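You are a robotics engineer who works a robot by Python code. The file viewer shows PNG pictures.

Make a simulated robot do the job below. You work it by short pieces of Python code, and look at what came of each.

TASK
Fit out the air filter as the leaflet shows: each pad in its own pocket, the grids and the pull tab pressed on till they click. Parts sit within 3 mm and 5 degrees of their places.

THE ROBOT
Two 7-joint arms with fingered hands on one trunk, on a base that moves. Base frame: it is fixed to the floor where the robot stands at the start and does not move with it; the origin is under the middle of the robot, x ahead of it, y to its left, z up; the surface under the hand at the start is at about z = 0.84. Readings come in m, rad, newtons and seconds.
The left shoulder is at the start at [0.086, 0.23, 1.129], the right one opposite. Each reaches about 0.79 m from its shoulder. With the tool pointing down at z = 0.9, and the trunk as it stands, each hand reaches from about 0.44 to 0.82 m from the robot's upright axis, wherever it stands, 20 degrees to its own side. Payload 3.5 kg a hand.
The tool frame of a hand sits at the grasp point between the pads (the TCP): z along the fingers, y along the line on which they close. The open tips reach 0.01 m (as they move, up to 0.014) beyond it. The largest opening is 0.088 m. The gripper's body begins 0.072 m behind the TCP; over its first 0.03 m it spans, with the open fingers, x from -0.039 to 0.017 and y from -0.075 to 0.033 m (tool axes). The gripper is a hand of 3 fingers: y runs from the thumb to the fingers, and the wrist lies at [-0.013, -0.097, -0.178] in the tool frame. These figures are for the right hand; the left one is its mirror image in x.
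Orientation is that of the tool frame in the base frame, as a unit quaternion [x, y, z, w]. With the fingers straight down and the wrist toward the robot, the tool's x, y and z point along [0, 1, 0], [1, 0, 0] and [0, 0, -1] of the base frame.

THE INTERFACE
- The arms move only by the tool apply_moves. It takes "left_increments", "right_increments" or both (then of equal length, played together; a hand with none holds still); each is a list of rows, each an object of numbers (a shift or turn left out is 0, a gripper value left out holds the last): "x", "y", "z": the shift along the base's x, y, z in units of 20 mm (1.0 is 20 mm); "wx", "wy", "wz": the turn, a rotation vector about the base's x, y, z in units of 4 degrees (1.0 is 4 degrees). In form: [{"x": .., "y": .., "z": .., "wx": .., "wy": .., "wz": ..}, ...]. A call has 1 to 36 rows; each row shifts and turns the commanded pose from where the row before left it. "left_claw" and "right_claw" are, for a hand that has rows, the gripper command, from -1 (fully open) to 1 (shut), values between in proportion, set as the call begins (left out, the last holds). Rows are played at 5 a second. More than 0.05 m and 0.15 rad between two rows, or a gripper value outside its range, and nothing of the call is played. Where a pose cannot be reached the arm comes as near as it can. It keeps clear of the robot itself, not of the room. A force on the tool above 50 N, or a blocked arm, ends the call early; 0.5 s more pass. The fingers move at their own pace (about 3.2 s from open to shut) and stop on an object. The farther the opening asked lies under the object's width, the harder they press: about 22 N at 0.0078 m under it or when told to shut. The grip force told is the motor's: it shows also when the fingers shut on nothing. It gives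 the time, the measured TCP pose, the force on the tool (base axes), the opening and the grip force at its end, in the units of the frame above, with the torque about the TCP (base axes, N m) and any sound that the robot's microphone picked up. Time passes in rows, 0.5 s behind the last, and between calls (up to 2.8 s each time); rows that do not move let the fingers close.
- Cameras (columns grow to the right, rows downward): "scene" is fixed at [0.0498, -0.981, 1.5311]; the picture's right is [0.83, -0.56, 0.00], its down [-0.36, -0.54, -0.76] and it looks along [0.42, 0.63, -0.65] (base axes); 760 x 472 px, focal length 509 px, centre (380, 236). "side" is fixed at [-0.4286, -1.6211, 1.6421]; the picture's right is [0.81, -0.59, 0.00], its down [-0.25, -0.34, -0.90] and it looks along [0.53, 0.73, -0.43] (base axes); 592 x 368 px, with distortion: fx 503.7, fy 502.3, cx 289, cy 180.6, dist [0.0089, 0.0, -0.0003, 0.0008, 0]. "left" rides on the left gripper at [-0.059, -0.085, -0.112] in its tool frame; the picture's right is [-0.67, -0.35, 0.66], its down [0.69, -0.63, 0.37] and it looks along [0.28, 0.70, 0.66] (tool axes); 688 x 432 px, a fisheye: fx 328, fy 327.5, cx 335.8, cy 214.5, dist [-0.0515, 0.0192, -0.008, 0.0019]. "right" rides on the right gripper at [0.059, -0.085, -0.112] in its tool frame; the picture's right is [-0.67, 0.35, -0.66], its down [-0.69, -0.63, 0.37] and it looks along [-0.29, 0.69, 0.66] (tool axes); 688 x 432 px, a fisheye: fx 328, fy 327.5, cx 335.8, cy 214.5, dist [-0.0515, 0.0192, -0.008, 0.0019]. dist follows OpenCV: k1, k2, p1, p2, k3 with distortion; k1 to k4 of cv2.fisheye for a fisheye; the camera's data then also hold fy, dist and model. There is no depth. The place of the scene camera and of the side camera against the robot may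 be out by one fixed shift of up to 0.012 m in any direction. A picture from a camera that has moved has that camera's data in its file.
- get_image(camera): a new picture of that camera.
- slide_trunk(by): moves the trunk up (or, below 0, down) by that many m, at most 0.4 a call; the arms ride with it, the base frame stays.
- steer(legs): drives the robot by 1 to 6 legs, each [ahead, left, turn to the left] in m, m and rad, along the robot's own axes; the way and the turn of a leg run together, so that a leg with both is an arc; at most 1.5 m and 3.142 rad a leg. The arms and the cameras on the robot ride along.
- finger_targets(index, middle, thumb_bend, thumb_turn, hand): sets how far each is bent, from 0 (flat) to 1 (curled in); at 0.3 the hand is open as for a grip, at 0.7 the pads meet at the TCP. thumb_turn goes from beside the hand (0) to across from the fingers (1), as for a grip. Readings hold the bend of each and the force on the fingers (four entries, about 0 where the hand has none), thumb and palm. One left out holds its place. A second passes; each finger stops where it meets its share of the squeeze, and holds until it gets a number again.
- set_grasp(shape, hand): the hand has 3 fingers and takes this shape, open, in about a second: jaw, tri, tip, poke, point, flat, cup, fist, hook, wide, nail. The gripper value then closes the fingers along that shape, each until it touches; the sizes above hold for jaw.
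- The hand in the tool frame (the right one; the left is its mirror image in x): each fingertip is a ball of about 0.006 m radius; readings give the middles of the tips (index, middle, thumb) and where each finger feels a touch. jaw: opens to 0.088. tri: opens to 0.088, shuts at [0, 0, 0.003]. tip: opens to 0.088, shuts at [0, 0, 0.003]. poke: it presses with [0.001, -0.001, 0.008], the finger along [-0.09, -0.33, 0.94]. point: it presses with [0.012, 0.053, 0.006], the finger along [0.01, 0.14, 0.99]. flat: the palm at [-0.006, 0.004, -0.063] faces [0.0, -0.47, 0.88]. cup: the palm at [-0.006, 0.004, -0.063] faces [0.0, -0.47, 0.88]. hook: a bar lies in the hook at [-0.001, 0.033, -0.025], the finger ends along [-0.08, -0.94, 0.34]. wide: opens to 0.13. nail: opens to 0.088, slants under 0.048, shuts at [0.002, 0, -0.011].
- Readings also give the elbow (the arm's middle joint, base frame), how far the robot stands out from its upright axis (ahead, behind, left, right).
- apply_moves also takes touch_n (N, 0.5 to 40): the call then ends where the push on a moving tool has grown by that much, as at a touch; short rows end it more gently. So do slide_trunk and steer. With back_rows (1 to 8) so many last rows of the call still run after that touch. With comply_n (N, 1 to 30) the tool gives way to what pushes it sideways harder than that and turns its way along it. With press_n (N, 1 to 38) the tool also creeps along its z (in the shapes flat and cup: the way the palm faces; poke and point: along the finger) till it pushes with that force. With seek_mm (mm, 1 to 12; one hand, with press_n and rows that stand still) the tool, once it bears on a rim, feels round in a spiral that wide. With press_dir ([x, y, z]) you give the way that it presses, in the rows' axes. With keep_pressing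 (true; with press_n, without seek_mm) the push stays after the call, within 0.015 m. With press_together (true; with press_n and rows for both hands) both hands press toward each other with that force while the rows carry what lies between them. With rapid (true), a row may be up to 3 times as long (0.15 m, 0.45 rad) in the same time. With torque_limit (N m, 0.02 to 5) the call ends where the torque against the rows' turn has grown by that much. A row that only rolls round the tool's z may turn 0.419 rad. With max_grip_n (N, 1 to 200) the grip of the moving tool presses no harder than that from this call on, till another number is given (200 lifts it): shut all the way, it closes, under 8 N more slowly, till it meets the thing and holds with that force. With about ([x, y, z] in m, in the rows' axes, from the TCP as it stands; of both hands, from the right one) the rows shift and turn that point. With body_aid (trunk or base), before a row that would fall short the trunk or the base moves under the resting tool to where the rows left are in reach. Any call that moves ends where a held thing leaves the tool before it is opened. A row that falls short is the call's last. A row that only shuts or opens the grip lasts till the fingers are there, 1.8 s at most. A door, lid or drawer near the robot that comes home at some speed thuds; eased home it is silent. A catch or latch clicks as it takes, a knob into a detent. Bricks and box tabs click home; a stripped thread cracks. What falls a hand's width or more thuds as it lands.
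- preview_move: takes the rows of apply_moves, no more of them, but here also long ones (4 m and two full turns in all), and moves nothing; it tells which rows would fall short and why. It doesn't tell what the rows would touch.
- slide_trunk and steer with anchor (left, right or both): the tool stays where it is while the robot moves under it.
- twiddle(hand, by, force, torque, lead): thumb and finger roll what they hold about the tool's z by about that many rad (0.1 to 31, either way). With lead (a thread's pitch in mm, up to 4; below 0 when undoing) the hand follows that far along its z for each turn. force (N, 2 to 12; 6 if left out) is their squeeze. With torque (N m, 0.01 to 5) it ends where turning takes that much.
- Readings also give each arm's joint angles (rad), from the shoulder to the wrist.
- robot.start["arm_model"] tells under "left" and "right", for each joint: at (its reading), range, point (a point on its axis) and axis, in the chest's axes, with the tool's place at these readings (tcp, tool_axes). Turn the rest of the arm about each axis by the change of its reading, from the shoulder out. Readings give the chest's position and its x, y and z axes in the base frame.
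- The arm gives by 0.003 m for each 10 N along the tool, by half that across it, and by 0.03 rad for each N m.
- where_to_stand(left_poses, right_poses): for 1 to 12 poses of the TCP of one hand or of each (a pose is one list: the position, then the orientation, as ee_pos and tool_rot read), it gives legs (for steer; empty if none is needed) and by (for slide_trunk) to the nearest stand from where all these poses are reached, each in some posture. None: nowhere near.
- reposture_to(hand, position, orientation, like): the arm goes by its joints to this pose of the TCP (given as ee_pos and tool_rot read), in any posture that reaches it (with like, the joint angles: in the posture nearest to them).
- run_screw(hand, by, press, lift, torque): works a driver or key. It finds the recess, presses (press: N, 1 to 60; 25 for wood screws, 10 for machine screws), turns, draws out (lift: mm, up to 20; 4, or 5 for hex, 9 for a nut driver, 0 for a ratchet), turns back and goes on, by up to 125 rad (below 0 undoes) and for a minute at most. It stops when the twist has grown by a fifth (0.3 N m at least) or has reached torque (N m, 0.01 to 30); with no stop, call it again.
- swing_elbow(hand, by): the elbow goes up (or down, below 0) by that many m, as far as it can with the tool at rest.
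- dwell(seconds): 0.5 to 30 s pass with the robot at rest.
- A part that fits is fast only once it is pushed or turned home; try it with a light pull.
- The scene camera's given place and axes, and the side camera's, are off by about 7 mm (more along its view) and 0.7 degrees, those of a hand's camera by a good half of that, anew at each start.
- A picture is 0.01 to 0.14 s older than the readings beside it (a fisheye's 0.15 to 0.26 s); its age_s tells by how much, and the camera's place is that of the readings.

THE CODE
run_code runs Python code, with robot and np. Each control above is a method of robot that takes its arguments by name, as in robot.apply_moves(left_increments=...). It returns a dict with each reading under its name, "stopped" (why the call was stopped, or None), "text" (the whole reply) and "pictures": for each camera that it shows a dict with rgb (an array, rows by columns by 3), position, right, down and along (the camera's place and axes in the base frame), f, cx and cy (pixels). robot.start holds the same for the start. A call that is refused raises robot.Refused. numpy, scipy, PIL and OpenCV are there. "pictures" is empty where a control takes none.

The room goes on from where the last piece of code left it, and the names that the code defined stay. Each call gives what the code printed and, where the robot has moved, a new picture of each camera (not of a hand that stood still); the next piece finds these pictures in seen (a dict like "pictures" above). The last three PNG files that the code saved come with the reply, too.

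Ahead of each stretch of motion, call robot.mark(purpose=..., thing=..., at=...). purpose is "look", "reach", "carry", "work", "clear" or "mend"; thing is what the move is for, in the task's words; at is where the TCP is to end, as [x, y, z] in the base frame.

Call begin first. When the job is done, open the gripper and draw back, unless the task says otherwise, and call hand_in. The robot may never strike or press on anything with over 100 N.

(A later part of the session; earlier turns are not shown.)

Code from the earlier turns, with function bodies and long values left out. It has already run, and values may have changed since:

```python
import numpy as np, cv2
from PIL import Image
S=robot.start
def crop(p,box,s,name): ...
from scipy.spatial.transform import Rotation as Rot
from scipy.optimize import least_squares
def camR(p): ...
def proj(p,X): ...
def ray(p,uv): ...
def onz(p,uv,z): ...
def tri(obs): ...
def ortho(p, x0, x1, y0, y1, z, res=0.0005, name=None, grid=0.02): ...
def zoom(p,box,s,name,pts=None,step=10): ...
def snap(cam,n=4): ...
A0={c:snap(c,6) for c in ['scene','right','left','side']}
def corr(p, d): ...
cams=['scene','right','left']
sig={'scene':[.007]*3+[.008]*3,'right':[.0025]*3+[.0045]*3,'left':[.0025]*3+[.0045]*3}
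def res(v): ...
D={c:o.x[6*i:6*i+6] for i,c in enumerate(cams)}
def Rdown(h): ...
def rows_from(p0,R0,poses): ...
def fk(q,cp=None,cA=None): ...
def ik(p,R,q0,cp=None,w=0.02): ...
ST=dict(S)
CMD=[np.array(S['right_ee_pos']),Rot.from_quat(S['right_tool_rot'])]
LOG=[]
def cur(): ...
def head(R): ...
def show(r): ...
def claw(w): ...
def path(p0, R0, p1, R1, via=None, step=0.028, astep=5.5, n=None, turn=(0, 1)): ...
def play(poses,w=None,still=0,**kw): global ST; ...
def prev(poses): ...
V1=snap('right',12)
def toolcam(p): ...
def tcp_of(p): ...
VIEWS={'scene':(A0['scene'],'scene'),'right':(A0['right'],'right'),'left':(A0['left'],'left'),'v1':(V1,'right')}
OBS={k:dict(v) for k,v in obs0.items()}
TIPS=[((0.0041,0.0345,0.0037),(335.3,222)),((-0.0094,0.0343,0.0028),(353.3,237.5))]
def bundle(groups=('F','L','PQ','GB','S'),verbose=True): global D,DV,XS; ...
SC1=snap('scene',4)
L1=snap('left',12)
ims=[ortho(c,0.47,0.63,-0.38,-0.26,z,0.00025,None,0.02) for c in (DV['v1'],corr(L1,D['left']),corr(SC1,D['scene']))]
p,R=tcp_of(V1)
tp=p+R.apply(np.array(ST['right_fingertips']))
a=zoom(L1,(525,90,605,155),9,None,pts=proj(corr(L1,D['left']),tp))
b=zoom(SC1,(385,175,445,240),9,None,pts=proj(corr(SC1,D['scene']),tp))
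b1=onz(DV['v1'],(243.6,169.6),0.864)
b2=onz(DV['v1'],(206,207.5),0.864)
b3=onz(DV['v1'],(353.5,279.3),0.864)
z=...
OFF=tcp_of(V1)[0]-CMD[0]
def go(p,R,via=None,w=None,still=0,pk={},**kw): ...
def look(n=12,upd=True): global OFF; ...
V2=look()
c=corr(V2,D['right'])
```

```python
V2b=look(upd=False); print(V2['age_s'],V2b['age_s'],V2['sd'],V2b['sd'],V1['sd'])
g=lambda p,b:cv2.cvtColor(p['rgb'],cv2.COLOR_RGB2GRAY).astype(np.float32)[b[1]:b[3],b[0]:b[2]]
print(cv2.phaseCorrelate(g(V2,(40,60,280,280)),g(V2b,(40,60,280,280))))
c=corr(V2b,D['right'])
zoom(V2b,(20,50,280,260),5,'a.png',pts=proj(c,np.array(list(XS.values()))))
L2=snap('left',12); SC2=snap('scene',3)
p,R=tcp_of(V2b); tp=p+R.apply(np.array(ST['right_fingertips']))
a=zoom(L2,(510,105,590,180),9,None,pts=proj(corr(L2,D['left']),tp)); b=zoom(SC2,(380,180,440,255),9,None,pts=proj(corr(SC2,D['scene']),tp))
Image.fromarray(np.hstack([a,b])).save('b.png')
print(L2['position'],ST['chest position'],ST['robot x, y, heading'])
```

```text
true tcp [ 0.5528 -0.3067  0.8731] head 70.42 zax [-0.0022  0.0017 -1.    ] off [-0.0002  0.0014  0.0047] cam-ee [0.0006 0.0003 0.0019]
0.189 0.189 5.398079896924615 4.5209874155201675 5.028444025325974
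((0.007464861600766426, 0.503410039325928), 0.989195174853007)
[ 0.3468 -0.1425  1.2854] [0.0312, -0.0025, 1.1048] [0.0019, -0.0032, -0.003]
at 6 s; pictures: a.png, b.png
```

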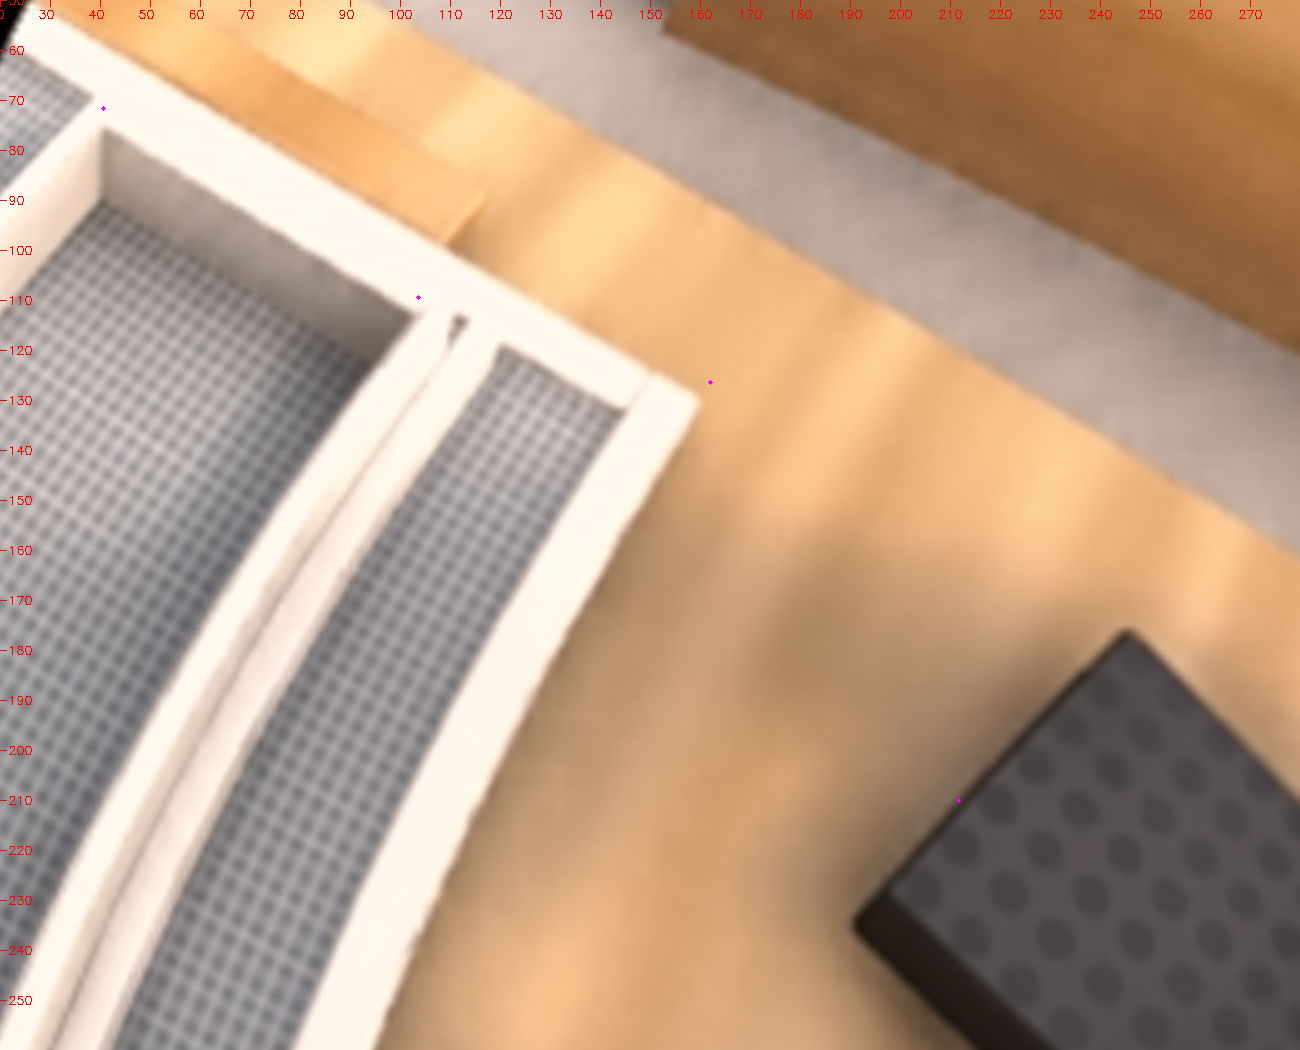

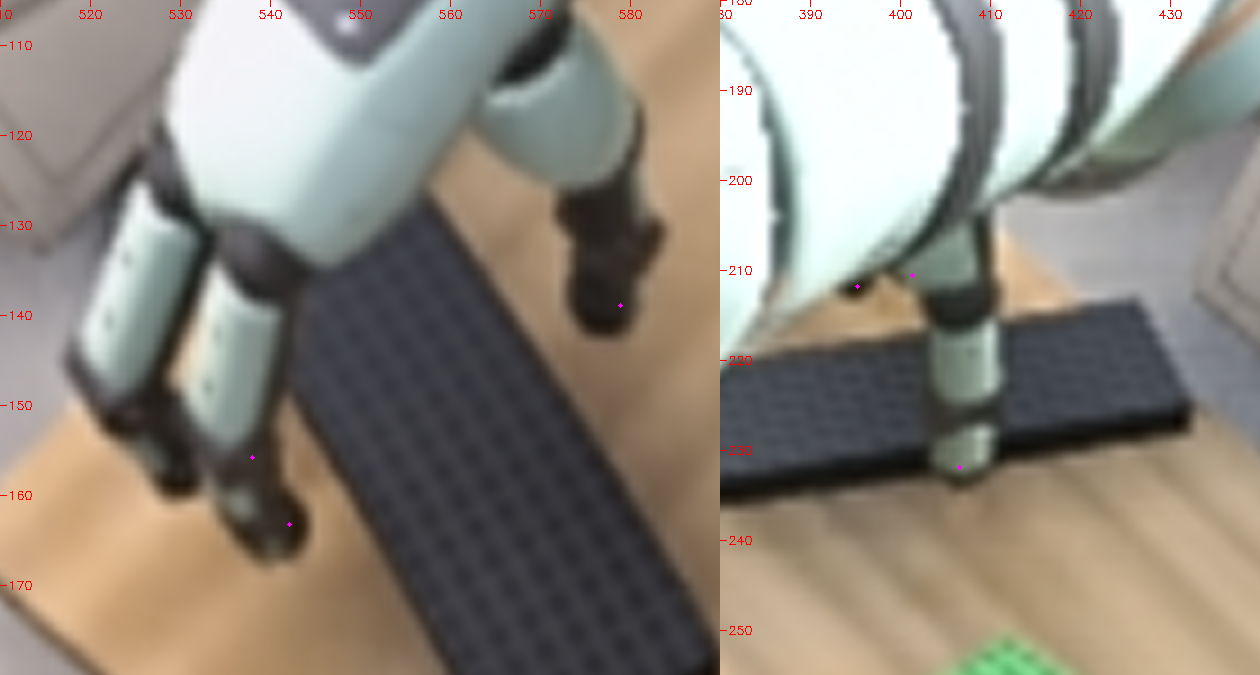

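```python
VIEWS['v2']=(V2,'right')
for k,uv in dict(F1=(160.2,129.9),P1=(102.8,112.7),P2=(40.6,75.3)).items(): OBS[k]['v2']=uv
OBS['B5']=dict(v1=(243.8,170.2),v2=(246.5,176.4),scene=(373,221.6),left=(567.6,189.3))
OBS['B6']=dict(v1=(206,207.5),v2=(197.6,227.5),scene=(376.7,233.3),left=(590,177.6))
OBS['T6']=dict(v1=(199.8,213.8),v2=(190.2,234.8),scene=(376.9,237),left=(590.3,180.7))
OBS['L9']=dict(v1=(78.6,97.6),v2=(40.6,89.8))
tipsT=np.array([[0.0041,0.0345,0.0037],[-0.0094,0.0343,0.0028],[0.0001,-0.0361,0.0029]])
EXT=[('v1',tipsT[0],'left',(552.7,140.3)),('v1',tipsT[2],'left',(589,114)),('v1',tipsT[2],'scene',(413.7,225.8)),('v1',tipsT[0],'scene',(400.3,204.6)),
     ('v2',tipsT[0],'left',(540.3,163.6)),('v2',tipsT[2],'left',(577,138.7)),('v2',tipsT[2],'scene',(407,230.7)),('v2',tipsT[0],'scene',(394.8,210))]
def true_tool(c):
    # c: corrected camera -> tool pose
    tc=corr(toolcam(V1),D['right']); R=camR(c).T@camR(tc)
    return np.array(c['position'])-R@tc['position'], Rot.from_matrix(R)
def bundle(groups=('F','L','PQ','GB','S','T'),verbose=True):
    global D,XS,DV
    nm=[n for n in OBS if len(OBS[n])>1]; vs=list(VIEWS); hv=[v for v in vs if VIEWS[v][1]=='right']
    X0=np.array([tri([(VIEWS[v][0],uv) for v,uv in OBS[n].items()])[0] if n not in XS else XS[n] for n in nm])
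    k0=18+6*len(hv)
    per={v:([i for i,n in enumerate(nm) if v in OBS[n]],np.array([OBS[n][v] for n in nm if v in OBS[n]])) for v in vs}
    def camsof(x):
        C={}
        for v in vs:
            p,c=VIEWS[v]; i=cams.index(c); d=x[6*i:6*i+6].copy()
            if v in hv: j=hv.index(v); d=d+x[18+6*j:24+6*j]
            C[v]=corr(p,d)
        return C
    def res(x):
        C=camsof(x); X=x[k0:].reshape(-1,3); r=[]
        for v in vs: r.append(((proj(C[v],X[per[v][0]])-per[v][1])/0.5).ravel())
        for i,c in enumerate(cams): r.append(x[6*i:6*i+6]/sig[c])
        r.append((x[18:k0].reshape(-1,6)/np.array([.001]*3+[.003]*3)).ravel())
        tc=corr(toolcam(V1),x[6:12])
        for t,uv in TIPS: r.append((proj(tc,np.array(t))-uv)/1.0)
        for v,t,c,uv in EXT:
            R=camR(C[v]).T@camR(tc); r.append((proj(C[c],C[v]['position']+R@(t-tc['position']))-uv)/0.8)
        for g in groups:
            z=np.array([p[2] for n,p in zip(nm,X) if n[0] in g]); r.append((z-z.mean())/0.0002)
        return np.concatenate(r)
    o=least_squares(res,np.r_[np.zeros(k0),X0.ravel()],x_scale=0.001,loss='soft_l1',f_scale=2)
    cov=np.linalg.inv(o.jac.T@o.jac); sd=np.sqrt(np.diag(cov))
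    D={c:o.x[6*i:6*i+6] for i,c in enumerate(cams)}; XS=dict(zip(nm,o.x[k0:].reshape(-1,3))); DV=camsof(o.x)
    print('cost',o.cost,len(o.fun)); print(o.x[:k0].reshape(-1,6)); print('sd right',sd[6:12],'sd pt',sd[k0:k0+3])
    if verbose:
        for n in nm: print(n,XS[n],{v:tuple(np.round(proj(DV[v],XS[n])-uv,1).tolist()) for v,uv in OBS[n].items()})
XS['L9']=np.array([0.3833,-0.282,0.8588])
bundle()
for v in ('right','v1','v2'): p,R=true_tool(DV[v]); print(v,p,head(R),R.as_matrix()[:,2])
```

```text
cost 44.67503702671286 277
[[-0.0059 -0.0079  0.0092 -0.0011  0.0027 -0.0026]
 [ 0.0012 -0.0004 -0.0074 -0.004   0.0052 -0.0012]
 [ 0.0001 -0.0005  0.003  -0.0001 -0.0015 -0.0008]
 [ 0.0011 -0.0001 -0.0002 -0.0003  0.0019  0.0005]
 [-0.0013  0.0003  0.0004 -0.0027 -0.0002  0.0001]
 [ 0.0003 -0.0005 -0.0002  0.0022 -0.0004 -0.0021]]
sd right [0.0007 0.0007 0.0011 0.0035 0.0034 0.0031] sd pt [0.0009 0.0009 0.0012]
F1 [ 0.4535 -0.2679  0.8588] {'scene': (0.2, 0.8), 'right': (0.3, -0.0), 'left': (-0.3, 0.0), 'v1': (-0.3, -0.1), 'v2': (0.2, -0.1)}
F2 [ 0.2832 -0.2681  0.8588] {'scene': (0.0, -0.3), 'right': (-0.3, 0.4), 'left': (-0.3, -0.3)}
F3 [ 0.2824 -0.5675  0.8588] {'scene': (-0.3, -0.1), 'right': (0.3, -0.1)}
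F4 [ 0.4528 -0.5672  0.8588] {'scene': (0.2, -0.0), 'right': (-0.2, 0.1)}
L1 [ 0.3695 -0.3091  0.858 ] {'scene': (0.2, -0.0), 'right': (0.1, 0.0), 'left': (0.0, 0.2)}
L2 [ 0.3507 -0.309   0.858 ] {'scene': (0.4, -0.0), 'right': (-0.1, -0.2), 'left': (0.2, 0.3), 'v1': (-0.1, 0.1)}
L3 [ 0.3507 -0.378   0.858 ] {'scene': (0.1, -0.2), 'right': (-0.1, -0.2), 'left': (0.4, -0.1)}
L4 [ 0.3694 -0.3782  0.858 ] {'scene': (-0.1, 0.0), 'right': (0.1, 0.1), 'left': (-0.2, 0.1)}
P1 [ 0.4252 -0.2832  0.8683] {'scene': (0.1, -0.3), 'right': (-0.3, -0.6), 'left': (-0.3, -0.5), 'v1': (-0.3, -0.3), 'v2': (-0.1, 0.2)}
P2 [ 0.3821 -0.2831  0.8683] {'scene': (-0.7, -0.0), 'right': (-0.2, -0.4), 'left': (-0.1, -0.2), 'v1': (0.1, 0.4), 'v2': (-0.2, -0.1)}
P3 [ 0.3817 -0.4036  0.8683] {'scene': (-0.1, 0.4), 'right': (-0.2, 0.1), 'left': (-0.4, -0.1)}
P4 [ 0.4249 -0.4046  0.8683] {'scene': (0.6, 0.5), 'right': (0.7, -0.2), 'left': (0.4, -0.4), 'v1': (-0.0, -0.4)}
G1 [ 0.5185 -0.3898  0.8635] {'scene': (-0.4, -0.4), 'right': (0.1, -0.1), 'left': (-0.2, -0.5), 'v1': (-0.2, 0.0)}
G2 [ 0.4777 -0.3966  0.8636] {'scene': (-0.4, -1.6), 'right': (0.4, 0.6), 'left': (0.0, 0.4), 'v1': (0.1, 0.1)}
G3 [ 0.4977 -0.5123  0.8636] {'scene': (-0.1, -0.9), 'right': (-0.0, 1.0), 'left': (-0.4, -0.2)}
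G4 [ 0.5373 -0.5079  0.8636] {'scene': (0.3, -0.3), 'right': (-0.0, -0.0), 'left': (0.4, 0.2)}
Q1 [ 0.4239 -0.4323  0.8683] {'scene': (0.1, 0.4), 'right': (-0.1, -0.2)}
Q2 [ 0.3821 -0.431   0.8683] {'scene': (-0.3, -0.1), 'right': (0.3, -0.0)}
Q3 [ 0.3813 -0.5521  0.8683] {'scene': (-0.2, 0.2), 'right': (0.1, -0.2)}
Q4 [ 0.4248 -0.5521  0.8683] {'scene': (0.2, 0.3), 'right': (-0.3, -0.1)}
S1 [ 0.308  -0.3974  0.865 ] {'scene': (0.0, 0.3), 'right': (-0.0, -0.1)}
S2 [ 0.2966 -0.397   0.865 ] {'scene': (0.1, -0.0), 'right': (-0.1, 0.0)}
S3 [ 0.2962 -0.4372  0.865 ] {'scene': (-0.0, -0.3), 'right': (0.1, 0.1)}
S4 [ 0.3076 -0.4371  0.865 ] {'scene': (-0.1, 0.0), 'right': (0.0, -0.0)}
B1 [ 0.493  -0.2989  0.8636] {'scene': (0.3, -0.1), 'right': (-0.3, 0.1), 'left': (-0.0, -0.1)}
B2 [ 0.4796 -0.3357  0.8636] {'scene': (0.2, -0.1), 'right': (0.2, 0.2), 'left': (-0.1, 0.4)}
T1 [ 0.4794 -0.337   0.8543] {'scene': (0.2, 0.1), 'right': (-0.3, -0.0), 'left': (-0.0, -0.1)}
B5 [ 0.5044 -0.2705  0.8637] {'v1': (0.5, 0.3), 'v2': (-0.4, 0.1), 'scene': (-0.3, -0.1), 'left': (-0.2, 0.8)}
B6 [ 0.4903 -0.3078  0.8636] {'v1': (-0.1, 0.2), 'v2': (0.1, -0.2), 'scene': (0.2, 0.2), 'left': (0.3, 0.0)}
T6 [ 0.4899 -0.3083  0.8543] {'v1': (-0.1, 0.2), 'v2': (0.2, -0.2), 'scene': (0.0, 0.2), 'left': (0.4, -0.0)}
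L9 [ 0.3824 -0.2831  0.858 ] {'v1': (0.1, -0.1), 'v2': (-0.1, 0.1)}
right [ 0.3105 -0.4505  1.1502] 0.04396764746617605 [ 0.0015  0.0001 -1.    ]
v1 [ 0.5459 -0.3349  0.9072] 71.37111824153305 [ 0.0024 -0.0004 -1.    ]
v2 [ 0.5526 -0.306   0.8737] 70.59921878946962 [-0.0015  0.0021 -1.    ]
at 6 s; pictures: none, as the robot has not moved
```

```python
def rel(ds,dR=None,**kw):
    # list of base-frame shifts (m) per row
    p=CMD[0].copy(); R=CMD[1]; ps=[]
    for i,d in enumerate(ds):
        p=p+np.array(d,float)
        if dR is not None and i<len(dR): R=Rot.from_rotvec(np.radians(dR[i]))*R
        ps.append((p,R))
    return play(ps,**kw)
print(CMD[0]); C_before=CMD[0].copy()
r=rel([(0.0002,-0.0012,-0.003),(0.0002,-0.0011,-0.003),(0,0,-0.0015)]+[(0,0,-0.0007)]*8,touch_n=2)
print(r['text'][:300])
V3=look()
```

```text
[ 0.553  -0.3081  0.8684]
t 8.4 stopped stopped in row 9 (right hand): the force on the tool changed by as much as was asked; the commanded pose now lies on the row's line, as far along as the tool got pos [ 0.5514 -0.3097  0.8617] head 70.42 zax [-0.0039  0.0007 -1.    ] F [0.1, 1.2, 0.2] T [0.0, 0.0, -0.02] w 0.0598 gf 0.0
  tips [[0.0041, 0.0345, 0.0037], [-0.0094, 0.0343, 0.0028], [0.0001, -0.0361, 0.0029]] ff [0.1, 0.3, 0.0, 0.1, 0.1, 0.1] q [1.382, 1.367, -1.4, 1.47, 2.573, -1.052, -0.846]
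  extra {'right_touch': [None, [-0.0065, 0.0363, 0.0097], None], "right joints allow a turn about the tool's z of": [0.524, -1.222], 'stopped in row 9 (right hand)': "the force on the tool changed by as much as was asked; the commanded pose now lies on the row's line, as far along as the tool got"}
time: 8.4
left_ee_pos: [0.4303, -0.0853, 1.1758]
left_tool_rot: [0.707, 0.707, 0.0, -0.001]
left_ft_force: [0.2, 0.7, -0.3]
left_wrist_torque: [0.01, -0.01, 0.02]
left_grip_width: 0.0875
left_finger_force: 0.1
left_shape: jaw
left_bend: [0.3, 0.3, 0.3, 0.97]
left_finger forces: [0.1, 0.0, 0.1, 0.1, 
true tcp [ 0.5538 -0.3079  0.862 ] head 70.53 zax [-0.0009  0.0043 -1.    ] off [0.0024 0.0018 0.0003] cam-ee [0.0024 0.0018 0.0003]
at 8 s; pictures: scene, right, side
```

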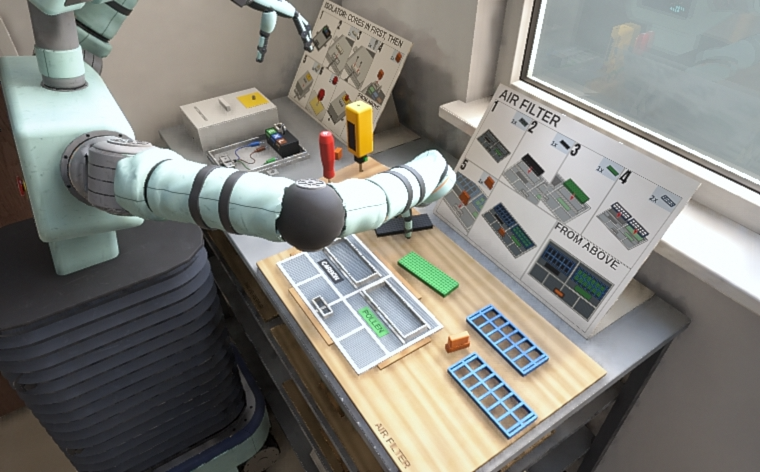

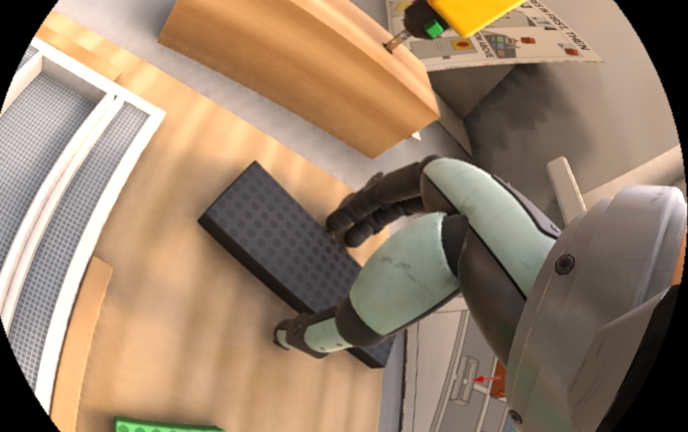

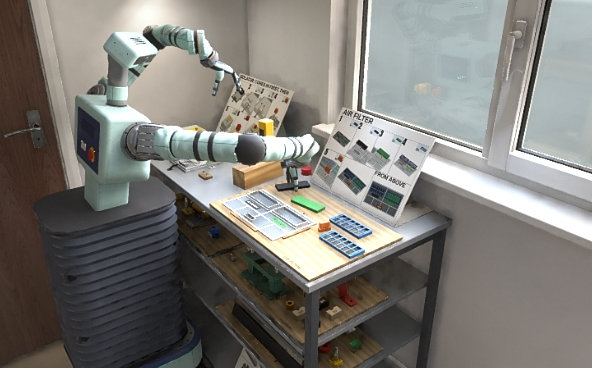

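```python
# keep the commanded pose in (nearly) true coordinates
CMD[0]=np.array([0.5535,-0.3088,0.8622]); CMD[1]=Rdown(70.5); OFF=np.zeros(3)
EEB=np.array([0.0009,0.0011,0.0005])
def play(poses,w=None,still=0,**kw):
    global ST
    rows=rows_from(CMD[0],CMD[1],poses)+[dict(x=0.0)]*still
    if w is not None: kw['right_claw']=claw(w)
    start=(CMD[0].copy(),CMD[1])
    r=robot.apply_moves(right_increments=rows,**kw); ST=r; LOG.append({k:v for k,v in r.items() if k!='pictures'})
    if poses: CMD[0],CMD[1]=np.array(poses[-1][0]),poses[-1][1]
    m=cur()[0]+EEB
    if r['stopped'] and poses:
        L=[start]+list(poses); best=None
        for (a,Ra),(b,Rb) in zip(L[:-1],L[1:]):
            d=np.array(b)-a; t=np.clip((m-a)@d/max(d@d,1e-12),0,1); q=a+t*d; e=np.linalg.norm(q-m)
            if best is None or e<best[0]: best=(e,q,Rot.from_rotvec((Rb*Ra.inv()).as_rotvec()*t)*Ra)
        CMD[0],CMD[1]=best[1],best[2]
    if 'press_n' in kw: CMD[0][2]=m[2]
    show(r); print('  CMD',CMD[0]); return r
def show(r):
    p,R=cur()
    print('t',r.get('time'),'stopped',r['stopped'],'pos',p,'head %.2f'%head(R),'zax',R.as_matrix()[:,2],'F',r['right_ft_force'],'T',r['right_wrist_torque'],'w',r['right_grip_width'],'gf',r['right_finger_force'])
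    print('  tips',r['right_fingertips'],'ff',r['right_finger forces'],'q',r['right_joint angles'])
    for l in r['text'].split('\n'):
        k=l.split(':')[0]
        if k not in S and 'joints allow' not in k and not k.startswith('stopped in row'): print('  >>',l)
def look(n=12):
    V=snap('right',n); p,R=tcp_of(V); V['st']={k:v for k,v in ST.items() if k!='pictures'}; V['cmd']=(CMD[0].copy(),CMD[1])
    print('cam tcp',p,'head %.2f'%head(R),'zax',R.as_matrix()[:,2],'cam-cmd',p-CMD[0],'cam-ee',p-cur()[0])
    return V
r=rel([(0,0,0.001)],w=0.0,still=4,max_grip_n=9)
V4=look()
zoom(V4,(20,40,400,400),3.3,'a.png',pts=proj(corr(V4,D['right']),np.array(list(XS.values()))),step=20)
```

```text
t 9.9 stopped None pos [ 0.553  -0.3083  0.8632] head 70.42 zax [-0.0039  0.0007 -1.    ] F [0.0, 0.1, 0.2] T [0.01, 0.02, -0.01] w 0.0378 gf 8.9
  tips [[0.0047, 0.0237, 0.0037], [-0.0088, 0.0229, 0.0033], [0.0003, -0.0279, 0.0025]] ff [3.3, 1.8, 0.1, 0.0, 5.1, 0.0] q [1.386, 1.367, -1.401, 1.471, 2.571, -1.052, -0.841]
  >> left_mean force: [0.07, -0.16, 0.03]
  >> right_mean force: [0.13, 0.05, -0.11]
  >> right_touch: [[0.0052, 0.0189, 0.0022], [-0.0094, 0.0181, 0.0028], [-0.0003, -0.0223, 0.0018]]
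  CMD [ 0.5535 -0.3088  0.8632]
cam tcp [ 0.5539 -0.308   0.8642] head 70.46 zax [-0.0008  0.0039 -1.    ] cam-cmd [0.0004 0.0008 0.001 ] cam-ee [0.0009 0.0003 0.001 ]
at 10 s; pictures: scene, right, side, a.png
```

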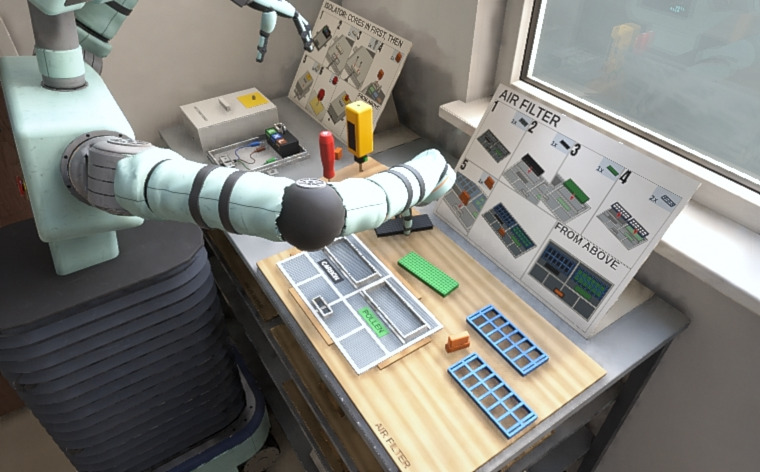

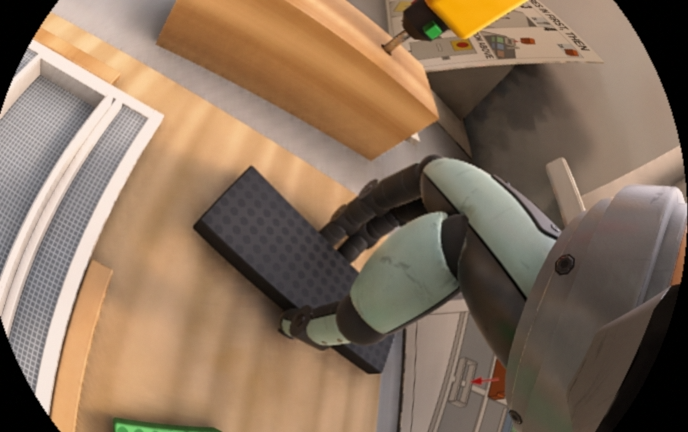

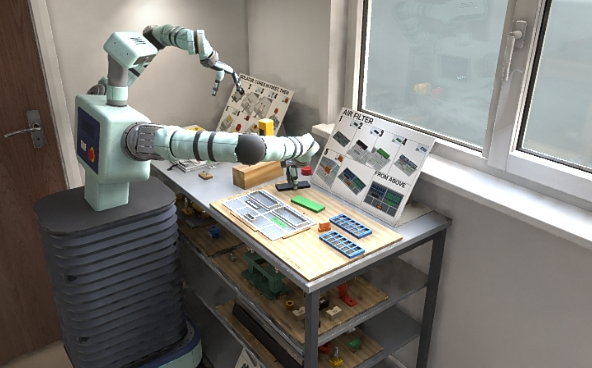

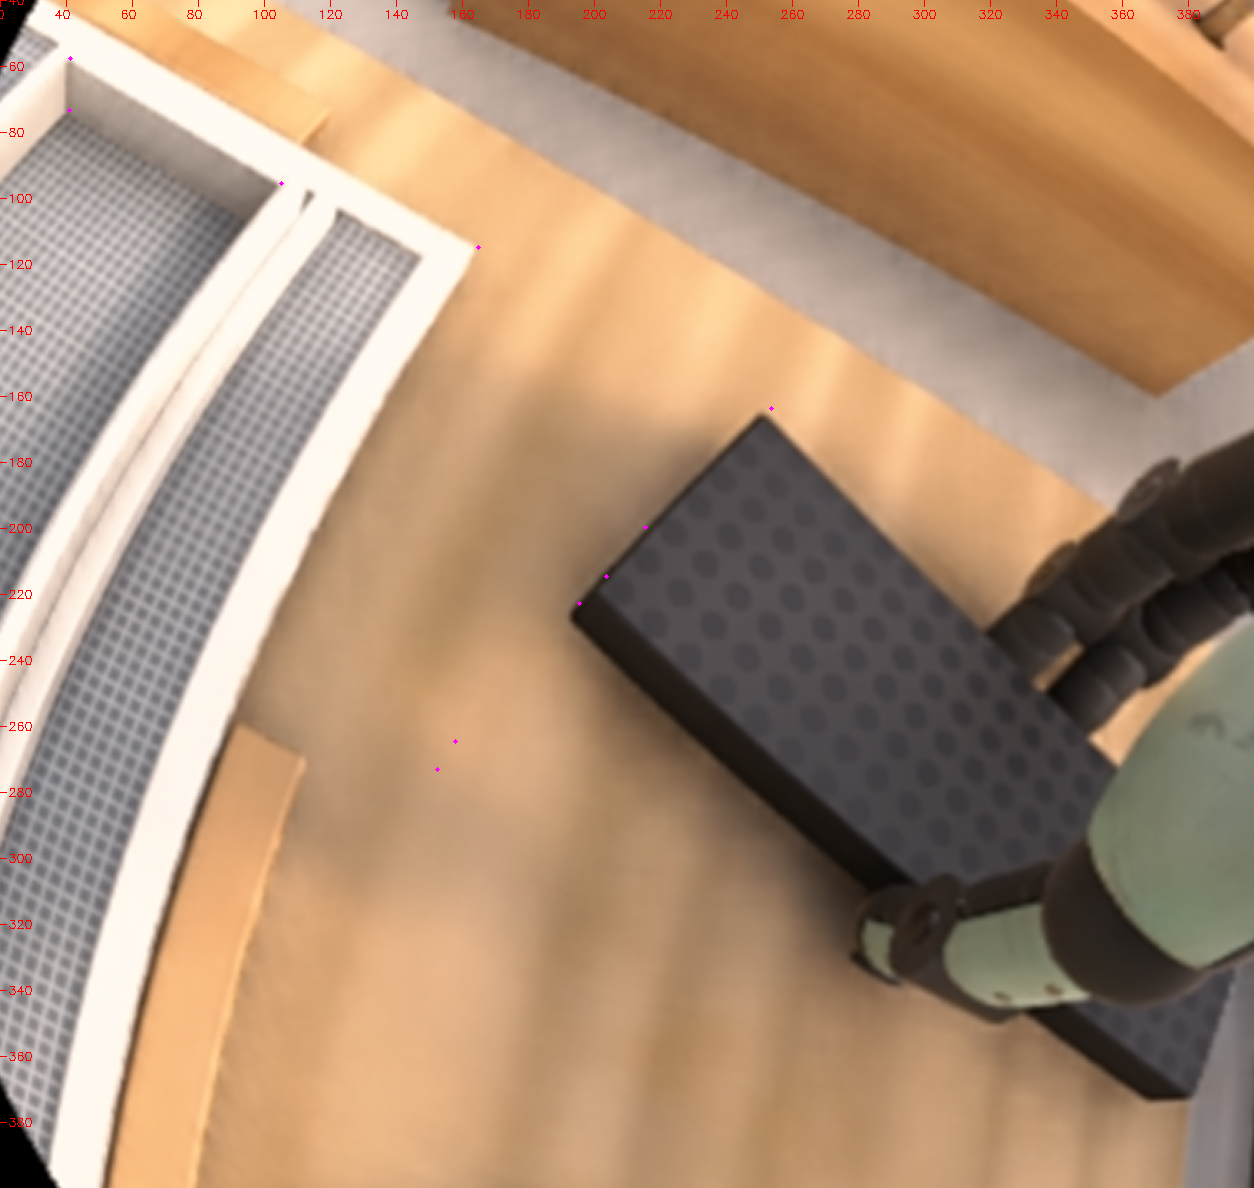

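```python
TC=corr(toolcam(V1),D['right'])
FL=np.array([[0,1,0],[1,0,0],[0,0,-1.]])  # "hand-level" axes (as the base at heading 0) -> tool axes
def fitbox(obs,dims,dsig,c0=(0,0,0),tsig=0.02):
    # obs: list of ((sx,sy,sz),uv); box top centre c, sx across (+far), sy along (+left), sz 0 top / 1 bottom
    def f(x):
        R=Rot.from_rotvec(x[3:6]); r=[]
        for s,uv in obs:
            X=x[:3]+R.apply([s[0]*x[6]/2,s[1]*x[7]/2,-s[2]*x[8]]); r+=list((proj(TC,FL@X)-uv)/0.4)
        return np.r_[r,(x[6:9]-dims)/np.array(dsig),x[3:5]/tsig]
    o=least_squares(f,np.r_[c0,0,0,0,dims],x_scale=0.001)
    print('centre',o.x[:3],'rot deg',np.degrees(o.x[3:6]),'dims',o.x[6:],'res',np.round(o.fun[:-5]*0.4,1)); return o.x
ob=[((1,1,0),(251.6,165.7)),((-1,1,0),(201,219)),((-1,1,1),(192.6,226.7)),((-1,-1,0),(381,372.8)),((-1,-1,1),(367.5,373.2))]
bx=fitbox(ob,(0.040,0.118,0.009),(0.0002,0.001,0.001),tsig=0.008)
PK1=np.mean([XS[k] for k in ('P1','P2','P3','P4')],0); PK2=np.mean([XS[k] for k in ('Q1','Q2','Q3','Q4')],0); print(PK1,PK2)
```

```text
centre [-0.0053  0.0004  0.0006] rot deg [ 0.2549  0.0772 -0.7782] dims [0.04   0.1181 0.0099] res [ 0.  -0.  -0.5 -0.2  0.5  0.2  0.  -0.1 -0.   0.1]
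[ 0.4035 -0.3436  0.8683] [ 0.403  -0.4919  0.8683]
at 10 s; pictures: none, as the robot has not moved
```

```python
robot.mark(purpose='carry',thing='carbon pad',at=[0.4075,-0.3436,0.878])
tgt=np.array([0.4075,-0.3436,0.886])
ps=path(CMD[0],CMD[1],tgt,Rdown(0.6),via=[CMD[0]+[0,0,0.06],tgt+[0,0,0.045]],step=0.02,turn=(0.08,0.95))
prev(ps)
play(ps,still=1)
V5=look()
zoom(V5,(0,0,688,432),2,'a.png',step=50,pts=proj(corr(V5,D['right']),np.array(list(XS.values()))))
zoom(V5,(150,130,420,420),4.4,'b.png',pts=proj(corr(V5,D['right']),np.array(list(XS.values()))))
```

```text
every row is in reach
right fingertips at the last pose, as now bent (base frame): [[0.429, -0.338, 0.883], [0.429, -0.352, 0.883], [0.378, -0.344, 0.883]]
t 14.1 stopped None pos [ 0.4065 -0.344   0.8862] head 0.57 zax [ 0.0014  0.0014 -1.    ] F [-0.6, -0.3, 0.7] T [0.0, 0.03, 0.01] w 0.0352 gf 9.3
  tips [[0.0049, 0.022, 0.0033], [-0.0097, 0.0221, 0.0028], [0.0002, -0.0277, 0.0022]] ff [5.1, 3.3, 0.0, 0.1, 8.4, 0.0] q [1.389, 1.946, -1.553, 2.461, 1.051, -0.887, 1.487]
  >> right_touch: [[0.0048, 0.0175, 0.004], [-0.0094, 0.0176, 0.0032], [0.0, -0.0236, 0.0028]]
  CMD [ 0.4075 -0.3436  0.886 ]
cam tcp [ 0.4068 -0.343   0.886 ] head 0.74 zax [ 0.0008  0.0031 -1.    ] cam-cmd [-0.0007  0.0006 -0.    ] cam-ee [ 0.0003  0.001  -0.0002]
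at 14 s; pictures: scene, right, side, a.png, b.png
```

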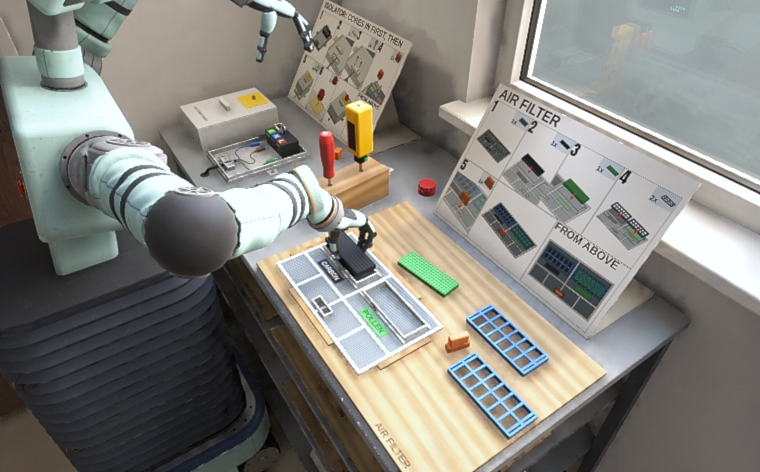

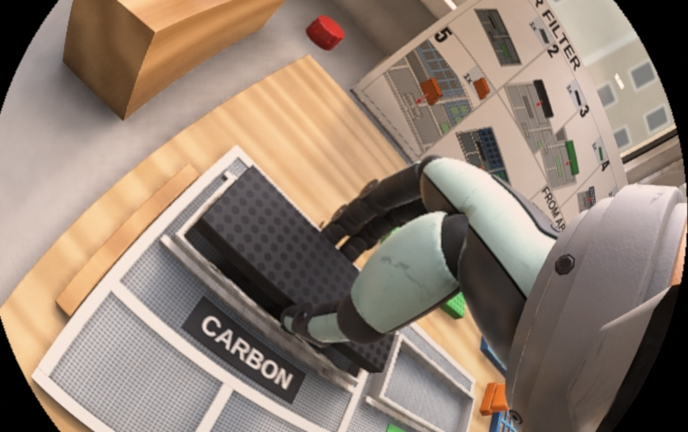

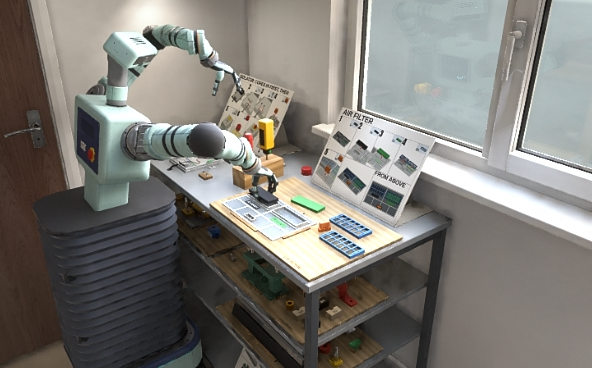

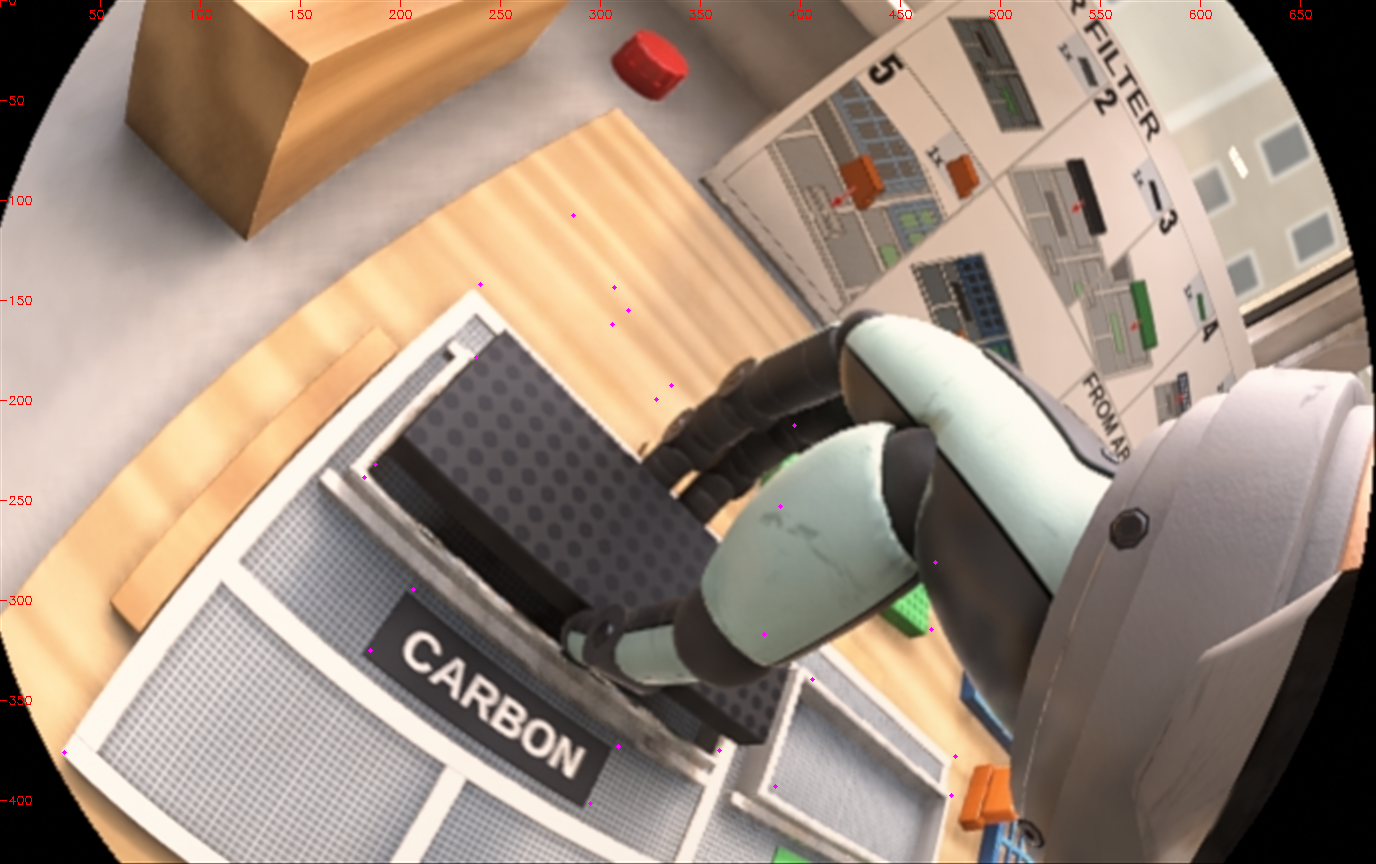

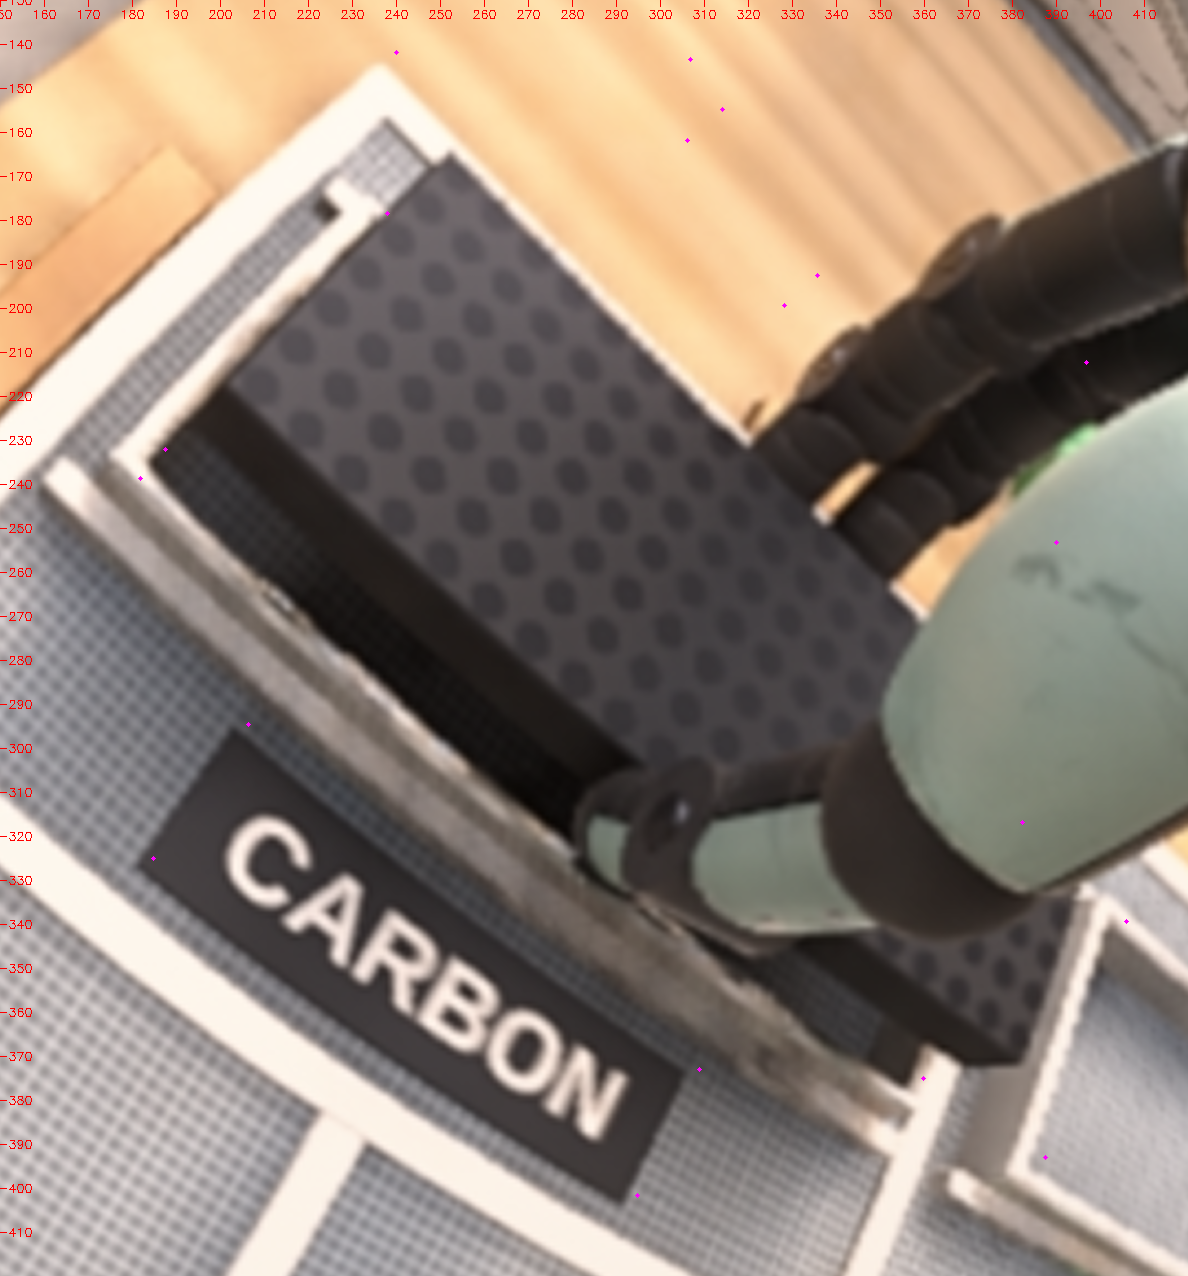

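```python
VIEWS['v5']=(V5,'right'); VIEWS['v4']=(V4,'right')
for k,uv in dict(F1=(236.5,144.2),P2=(183.8,233.6),P3=(355.8,377.6),L1=(203,295.5),L2=(181,325.8),L3=(291.8,404),L4=(305.6,374.8),Q1=(402.8,338.8),Q2=(383.3,394.7)).items(): OBS[k]['v5']=uv
for k,uv in dict(F1=(163.7,116),P1=(104.8,96.7),P2=(40.2,58.5),L9=(40.2,74)).items(): OBS[k]['v4']=uv
FP=dict(cx=0.368,cy=-0.4177,yaw=-0.002,FX=0.085,FY=0.15,zr=0.8588,zf=0.858,zp=0.8683,zs=0.865,px=0.0353,py=0.0745,pw=0.0215,pl=0.0605,lx=-0.008,lw=0.0095,ll=0.035,sx=-0.066,sw=0.006,sl=0.02)
def fpt(n,F):
    sg={'1':(1,1),'2':(-1,1),'3':(-1,-1),'4':(1,-1)}
    if n=='L9': l=(F['px']-F['pw'],F['py']+F['pl'],F['zf'])
    elif n[1] not in sg: return None
    else:
        a,b=sg[n[1]]
        if n[0]=='F': l=(a*F['FX'],b*F['FY'],F['zr'])
        elif n[0]=='P': l=(F['px']+a*F['pw'],F['py']+b*F['pl'],F['zp'])
        elif n[0]=='Q': l=(F['px']+a*F['pw'],-F['py']+b*F['pl'],F['zp'])
        elif n[0]=='L': l=(F['lx']+a*F['lw'],F['py']+b*F['ll'],F['zf'])
        elif n[0]=='M': l=(F['lx']+a*F['lw'],-F['py']+b*F['ll'],F['zf'])
        elif n[0]=='S': l=(F['sx']+a*F['sw'],b*F['sl'],F['zs'])
        else: return None
    return f2w(l,F)
def f2w(l,F=None):
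    F=F or FP; c,s=np.cos(F['yaw']),np.sin(F['yaw'])
    return np.array([F['cx']+c*l[0]-s*l[1],F['cy']+s*l[0]+c*l[1],l[2]])
XB=None
def bundle(groups=('GB','T'),verbose=False):
    global D,XS,DV,FP,TC
    fn=[n for n in OBS if fpt(n,FP) is not None]; nm=[n for n in OBS if n not in fn and len(OBS[n])>1]; al=fn+nm
    vs=list(VIEWS); hv=[v for v in vs if VIEWS[v][1]=='right']; fk_=list(FP)
    X0=np.array([tri([(VIEWS[v][0],uv) for v,uv in OBS[n].items()])[0] if n not in XS else XS[n] for n in nm])
    k0=18+6*len(hv); k1=k0+len(fk_)
    per={v:([i for i,n in enumerate(al) if v in OBS[n]],np.array([OBS[n][v] for n in al if v in OBS[n]])) for v in vs}
    def camsof(x):
        C={}
        for v in vs:
            p,c=VIEWS[v]; i=cams.index(c); d=x[6*i:6*i+6].copy()
            if v in hv: j=hv.index(v); d=d+x[18+6*j:24+6*j]
            C[v]=corr(p,d)
        return C
    def pts(x):
        F=dict(zip(fk_,x[k0:k1])); return F,np.r_[np.array([fpt(n,F) for n in fn]),x[k1:].reshape(-1,3)]
    def res(x):
        C=camsof(x); F,X=pts(x); r=[]
        for v in vs: r.append(((proj(C[v],X[per[v][0]])-per[v][1])/0.5).ravel())
        for i,c in enumerate(cams): r.append(x[6*i:6*i+6]/sig[c])
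        r.append((x[18:k0].reshape(-1,6)/np.array([.001]*3+[.003]*3)).ravel())
        tc=corr(toolcam(V1),x[6:12])
        for t,uv in TIPS: r.append((proj(tc,np.array(t))-uv)/1.5)
        for v,t,c,uv in EXT:
            R=camR(C[v]).T@camR(tc); r.append((proj(C[c],C[v]['position']+R@(t-tc['position']))-uv)/1.0)
        for g in groups:
            z=np.array([p[2] for n,p in zip(al,X) if n[0] in g]); r.append((z-z.mean())/0.0002)
        return np.concatenate(r)
    o=least_squares(res,np.r_[np.concatenate([D[c] for c in cams]),np.zeros(k0-18),[FP[k] for k in fk_],X0.ravel()],x_scale=0.001,loss='soft_l1',f_scale=2,max_nfev=25)
    D={c:o.x[6*i:6*i+6] for i,c in enumerate(cams)}; FP,X=pts(o.x); XS=dict(zip(al,X)); DV=camsof(o.x); TC=corr(toolcam(V1),D['right'])
    print('cost',o.cost,len(o.fun)); print(o.x[:k0].reshape(-1,6)); print({k:round(float(v),4) for k,v in FP.items()})
    for v in (vs if verbose else vs[-2:]): print(v,{n:tuple(np.round(proj(DV[v],XS[n])-OBS[n][v],1).tolist()) for n in al if v in OBS[n]})
bundle()
print('pad top',XS['B5'][2],'board',XS['T6'][2])
def boxworld(bx,c):
    p,R=true_tool(c); M=R.as_matrix()@FL
    return p+M@bx[:3], Rot.from_matrix(M)*Rot.from_rotvec(bx[3:6])
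bx4=fitbox(ob,(0.040,0.118,0.010),(0.0002,0.0005,0.001),tsig=0.01); pc,Rb=boxworld(bx4,DV['v4']); print('on board',pc,Rb.as_euler('xyz',degrees=True))
ob5=[((1,1,0),(252.6,164.6)),((-1,1,0),(201.7,217)),((-1,1,1),(193.3,224.8)),((-1,-1,0),(382.5,372)),((-1,-1,1),(369,372.5))]
bx=fitbox(ob5,(0.040,0.118,0.010),(0.0002,0.0005,0.001),tsig=0.01); pc,Rb=boxworld(bx,DV['v5']); print('now',pc,Rb.as_euler('xyz',degrees=True))
PK1=f2w((FP['px'],FP['py'],FP['zp'])); PK2=f2w((FP['px'],-FP['py'],FP['zp'])); print(PK1,PK2,np.degrees(FP['yaw']),'tool',true_tool(DV['v5'])[0])
def boxpts(pc,Rb,d): return np.array([pc+Rb.apply([a*d[0]/2,b*d[1]/2,-c*d[2]]) for a in(1,-1) for b in (1,-1) for c in (0,1)])
L5=snap('left',12); SC5=snap('scene',3); B=boxpts(pc,Rb,bx[6:]); PP=np.array([XS['P%d'%i] for i in (1,2,3,4)])
a=zoom(L5,(590,130,688,260),7,None,pts=proj(corr(L5,D['left']),np.r_[B,PP])); b=zoom(SC5,(315,215,395,306),10,None,pts=proj(DV['scene'],np.r_[B,PP]))
Image.fromarray(np.hstack([a,b])).save('a.png')
```

```text
cost 58.12976355576939 294
[[-0.0058 -0.0071  0.0092 -0.0009  0.0025 -0.0022]
 [ 0.0013 -0.0004 -0.0068 -0.0036  0.0041 -0.0013]
 [ 0.     -0.0002  0.0035 -0.     -0.001  -0.0003]
 [ 0.0011  0.     -0.0003 -0.001   0.0015  0.001 ]
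 [-0.0018  0.0004  0.0007 -0.0032 -0.0007  0.0007]
 [-0.0001 -0.0004  0.      0.0019 -0.0014 -0.0019]
 [ 0.0011 -0.0005 -0.0002  0.0017  0.0018 -0.0009]
 [-0.0002 -0.0003  0.0002  0.0002  0.0002 -0.0001]]
{'cx': 0.3679, 'cy': -0.4174, 'yaw': -0.0028, 'FX': 0.0851, 'FY': 0.1499, 'zr': 0.8577, 'zf': 0.8572, 'zp': 0.8673, 'zs': 0.8644, 'px': 0.0354, 'py': 0.074, 'pw': 0.0216, 'pl': 0.0606, 'lx': -0.0081, 'lw': 0.0095, 'll': 0.0348, 'sx': -0.0659, 'sw': 0.0057, 'sl': 0.02}
v5 {'F1': (0.3, -0.3), 'L1': (-0.3, 0.1), 'L2': (0.0, 0.1), 'L3': (-0.5, -0.4), 'L4': (-0.0, -0.2), 'P2': (-0.1, 0.3), 'P3': (1.0, -0.6), 'Q1': (-0.6, 0.3), 'Q2': (0.7, 0.3)}
v4 {'F1': (0.1, -0.1), 'P1': (-0.2, -0.1), 'P2': (0.4, 0.1), 'L9': (-0.3, -0.0)}
pad top 0.8627810184541909 board 0.8534796508868321
centre [-0.0049  0.0003  0.0001] rot deg [ 0.3053  0.1148 -0.7325] dims [0.04   0.1181 0.0099] res [ 0.  -0.  -0.4 -0.2  0.4  0.2  0.1 -0.1 -0.1  0.1]
on board [ 0.5518 -0.3122  0.8642] [ 0.4196 -0.0898 69.7384]
centre [-0.0044  0.0006  0.0008] rot deg [-0.0646  0.1888 -0.9445] dims [0.04   0.1181 0.0099] res [-0.1 -0.3 -0.4 -0.2  0.6  0.3  0.  -0.1 -0.1  0.2]
now [ 0.4033 -0.3428  0.8881] [ 0.0413  0.0195 -0.1401]
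[ 0.4035 -0.3435  0.8673] [ 0.4031 -0.4915  0.8673] -0.1613593958226485 tool [ 0.4077 -0.3433  0.8873]
at 14 s; pictures: a.png
```

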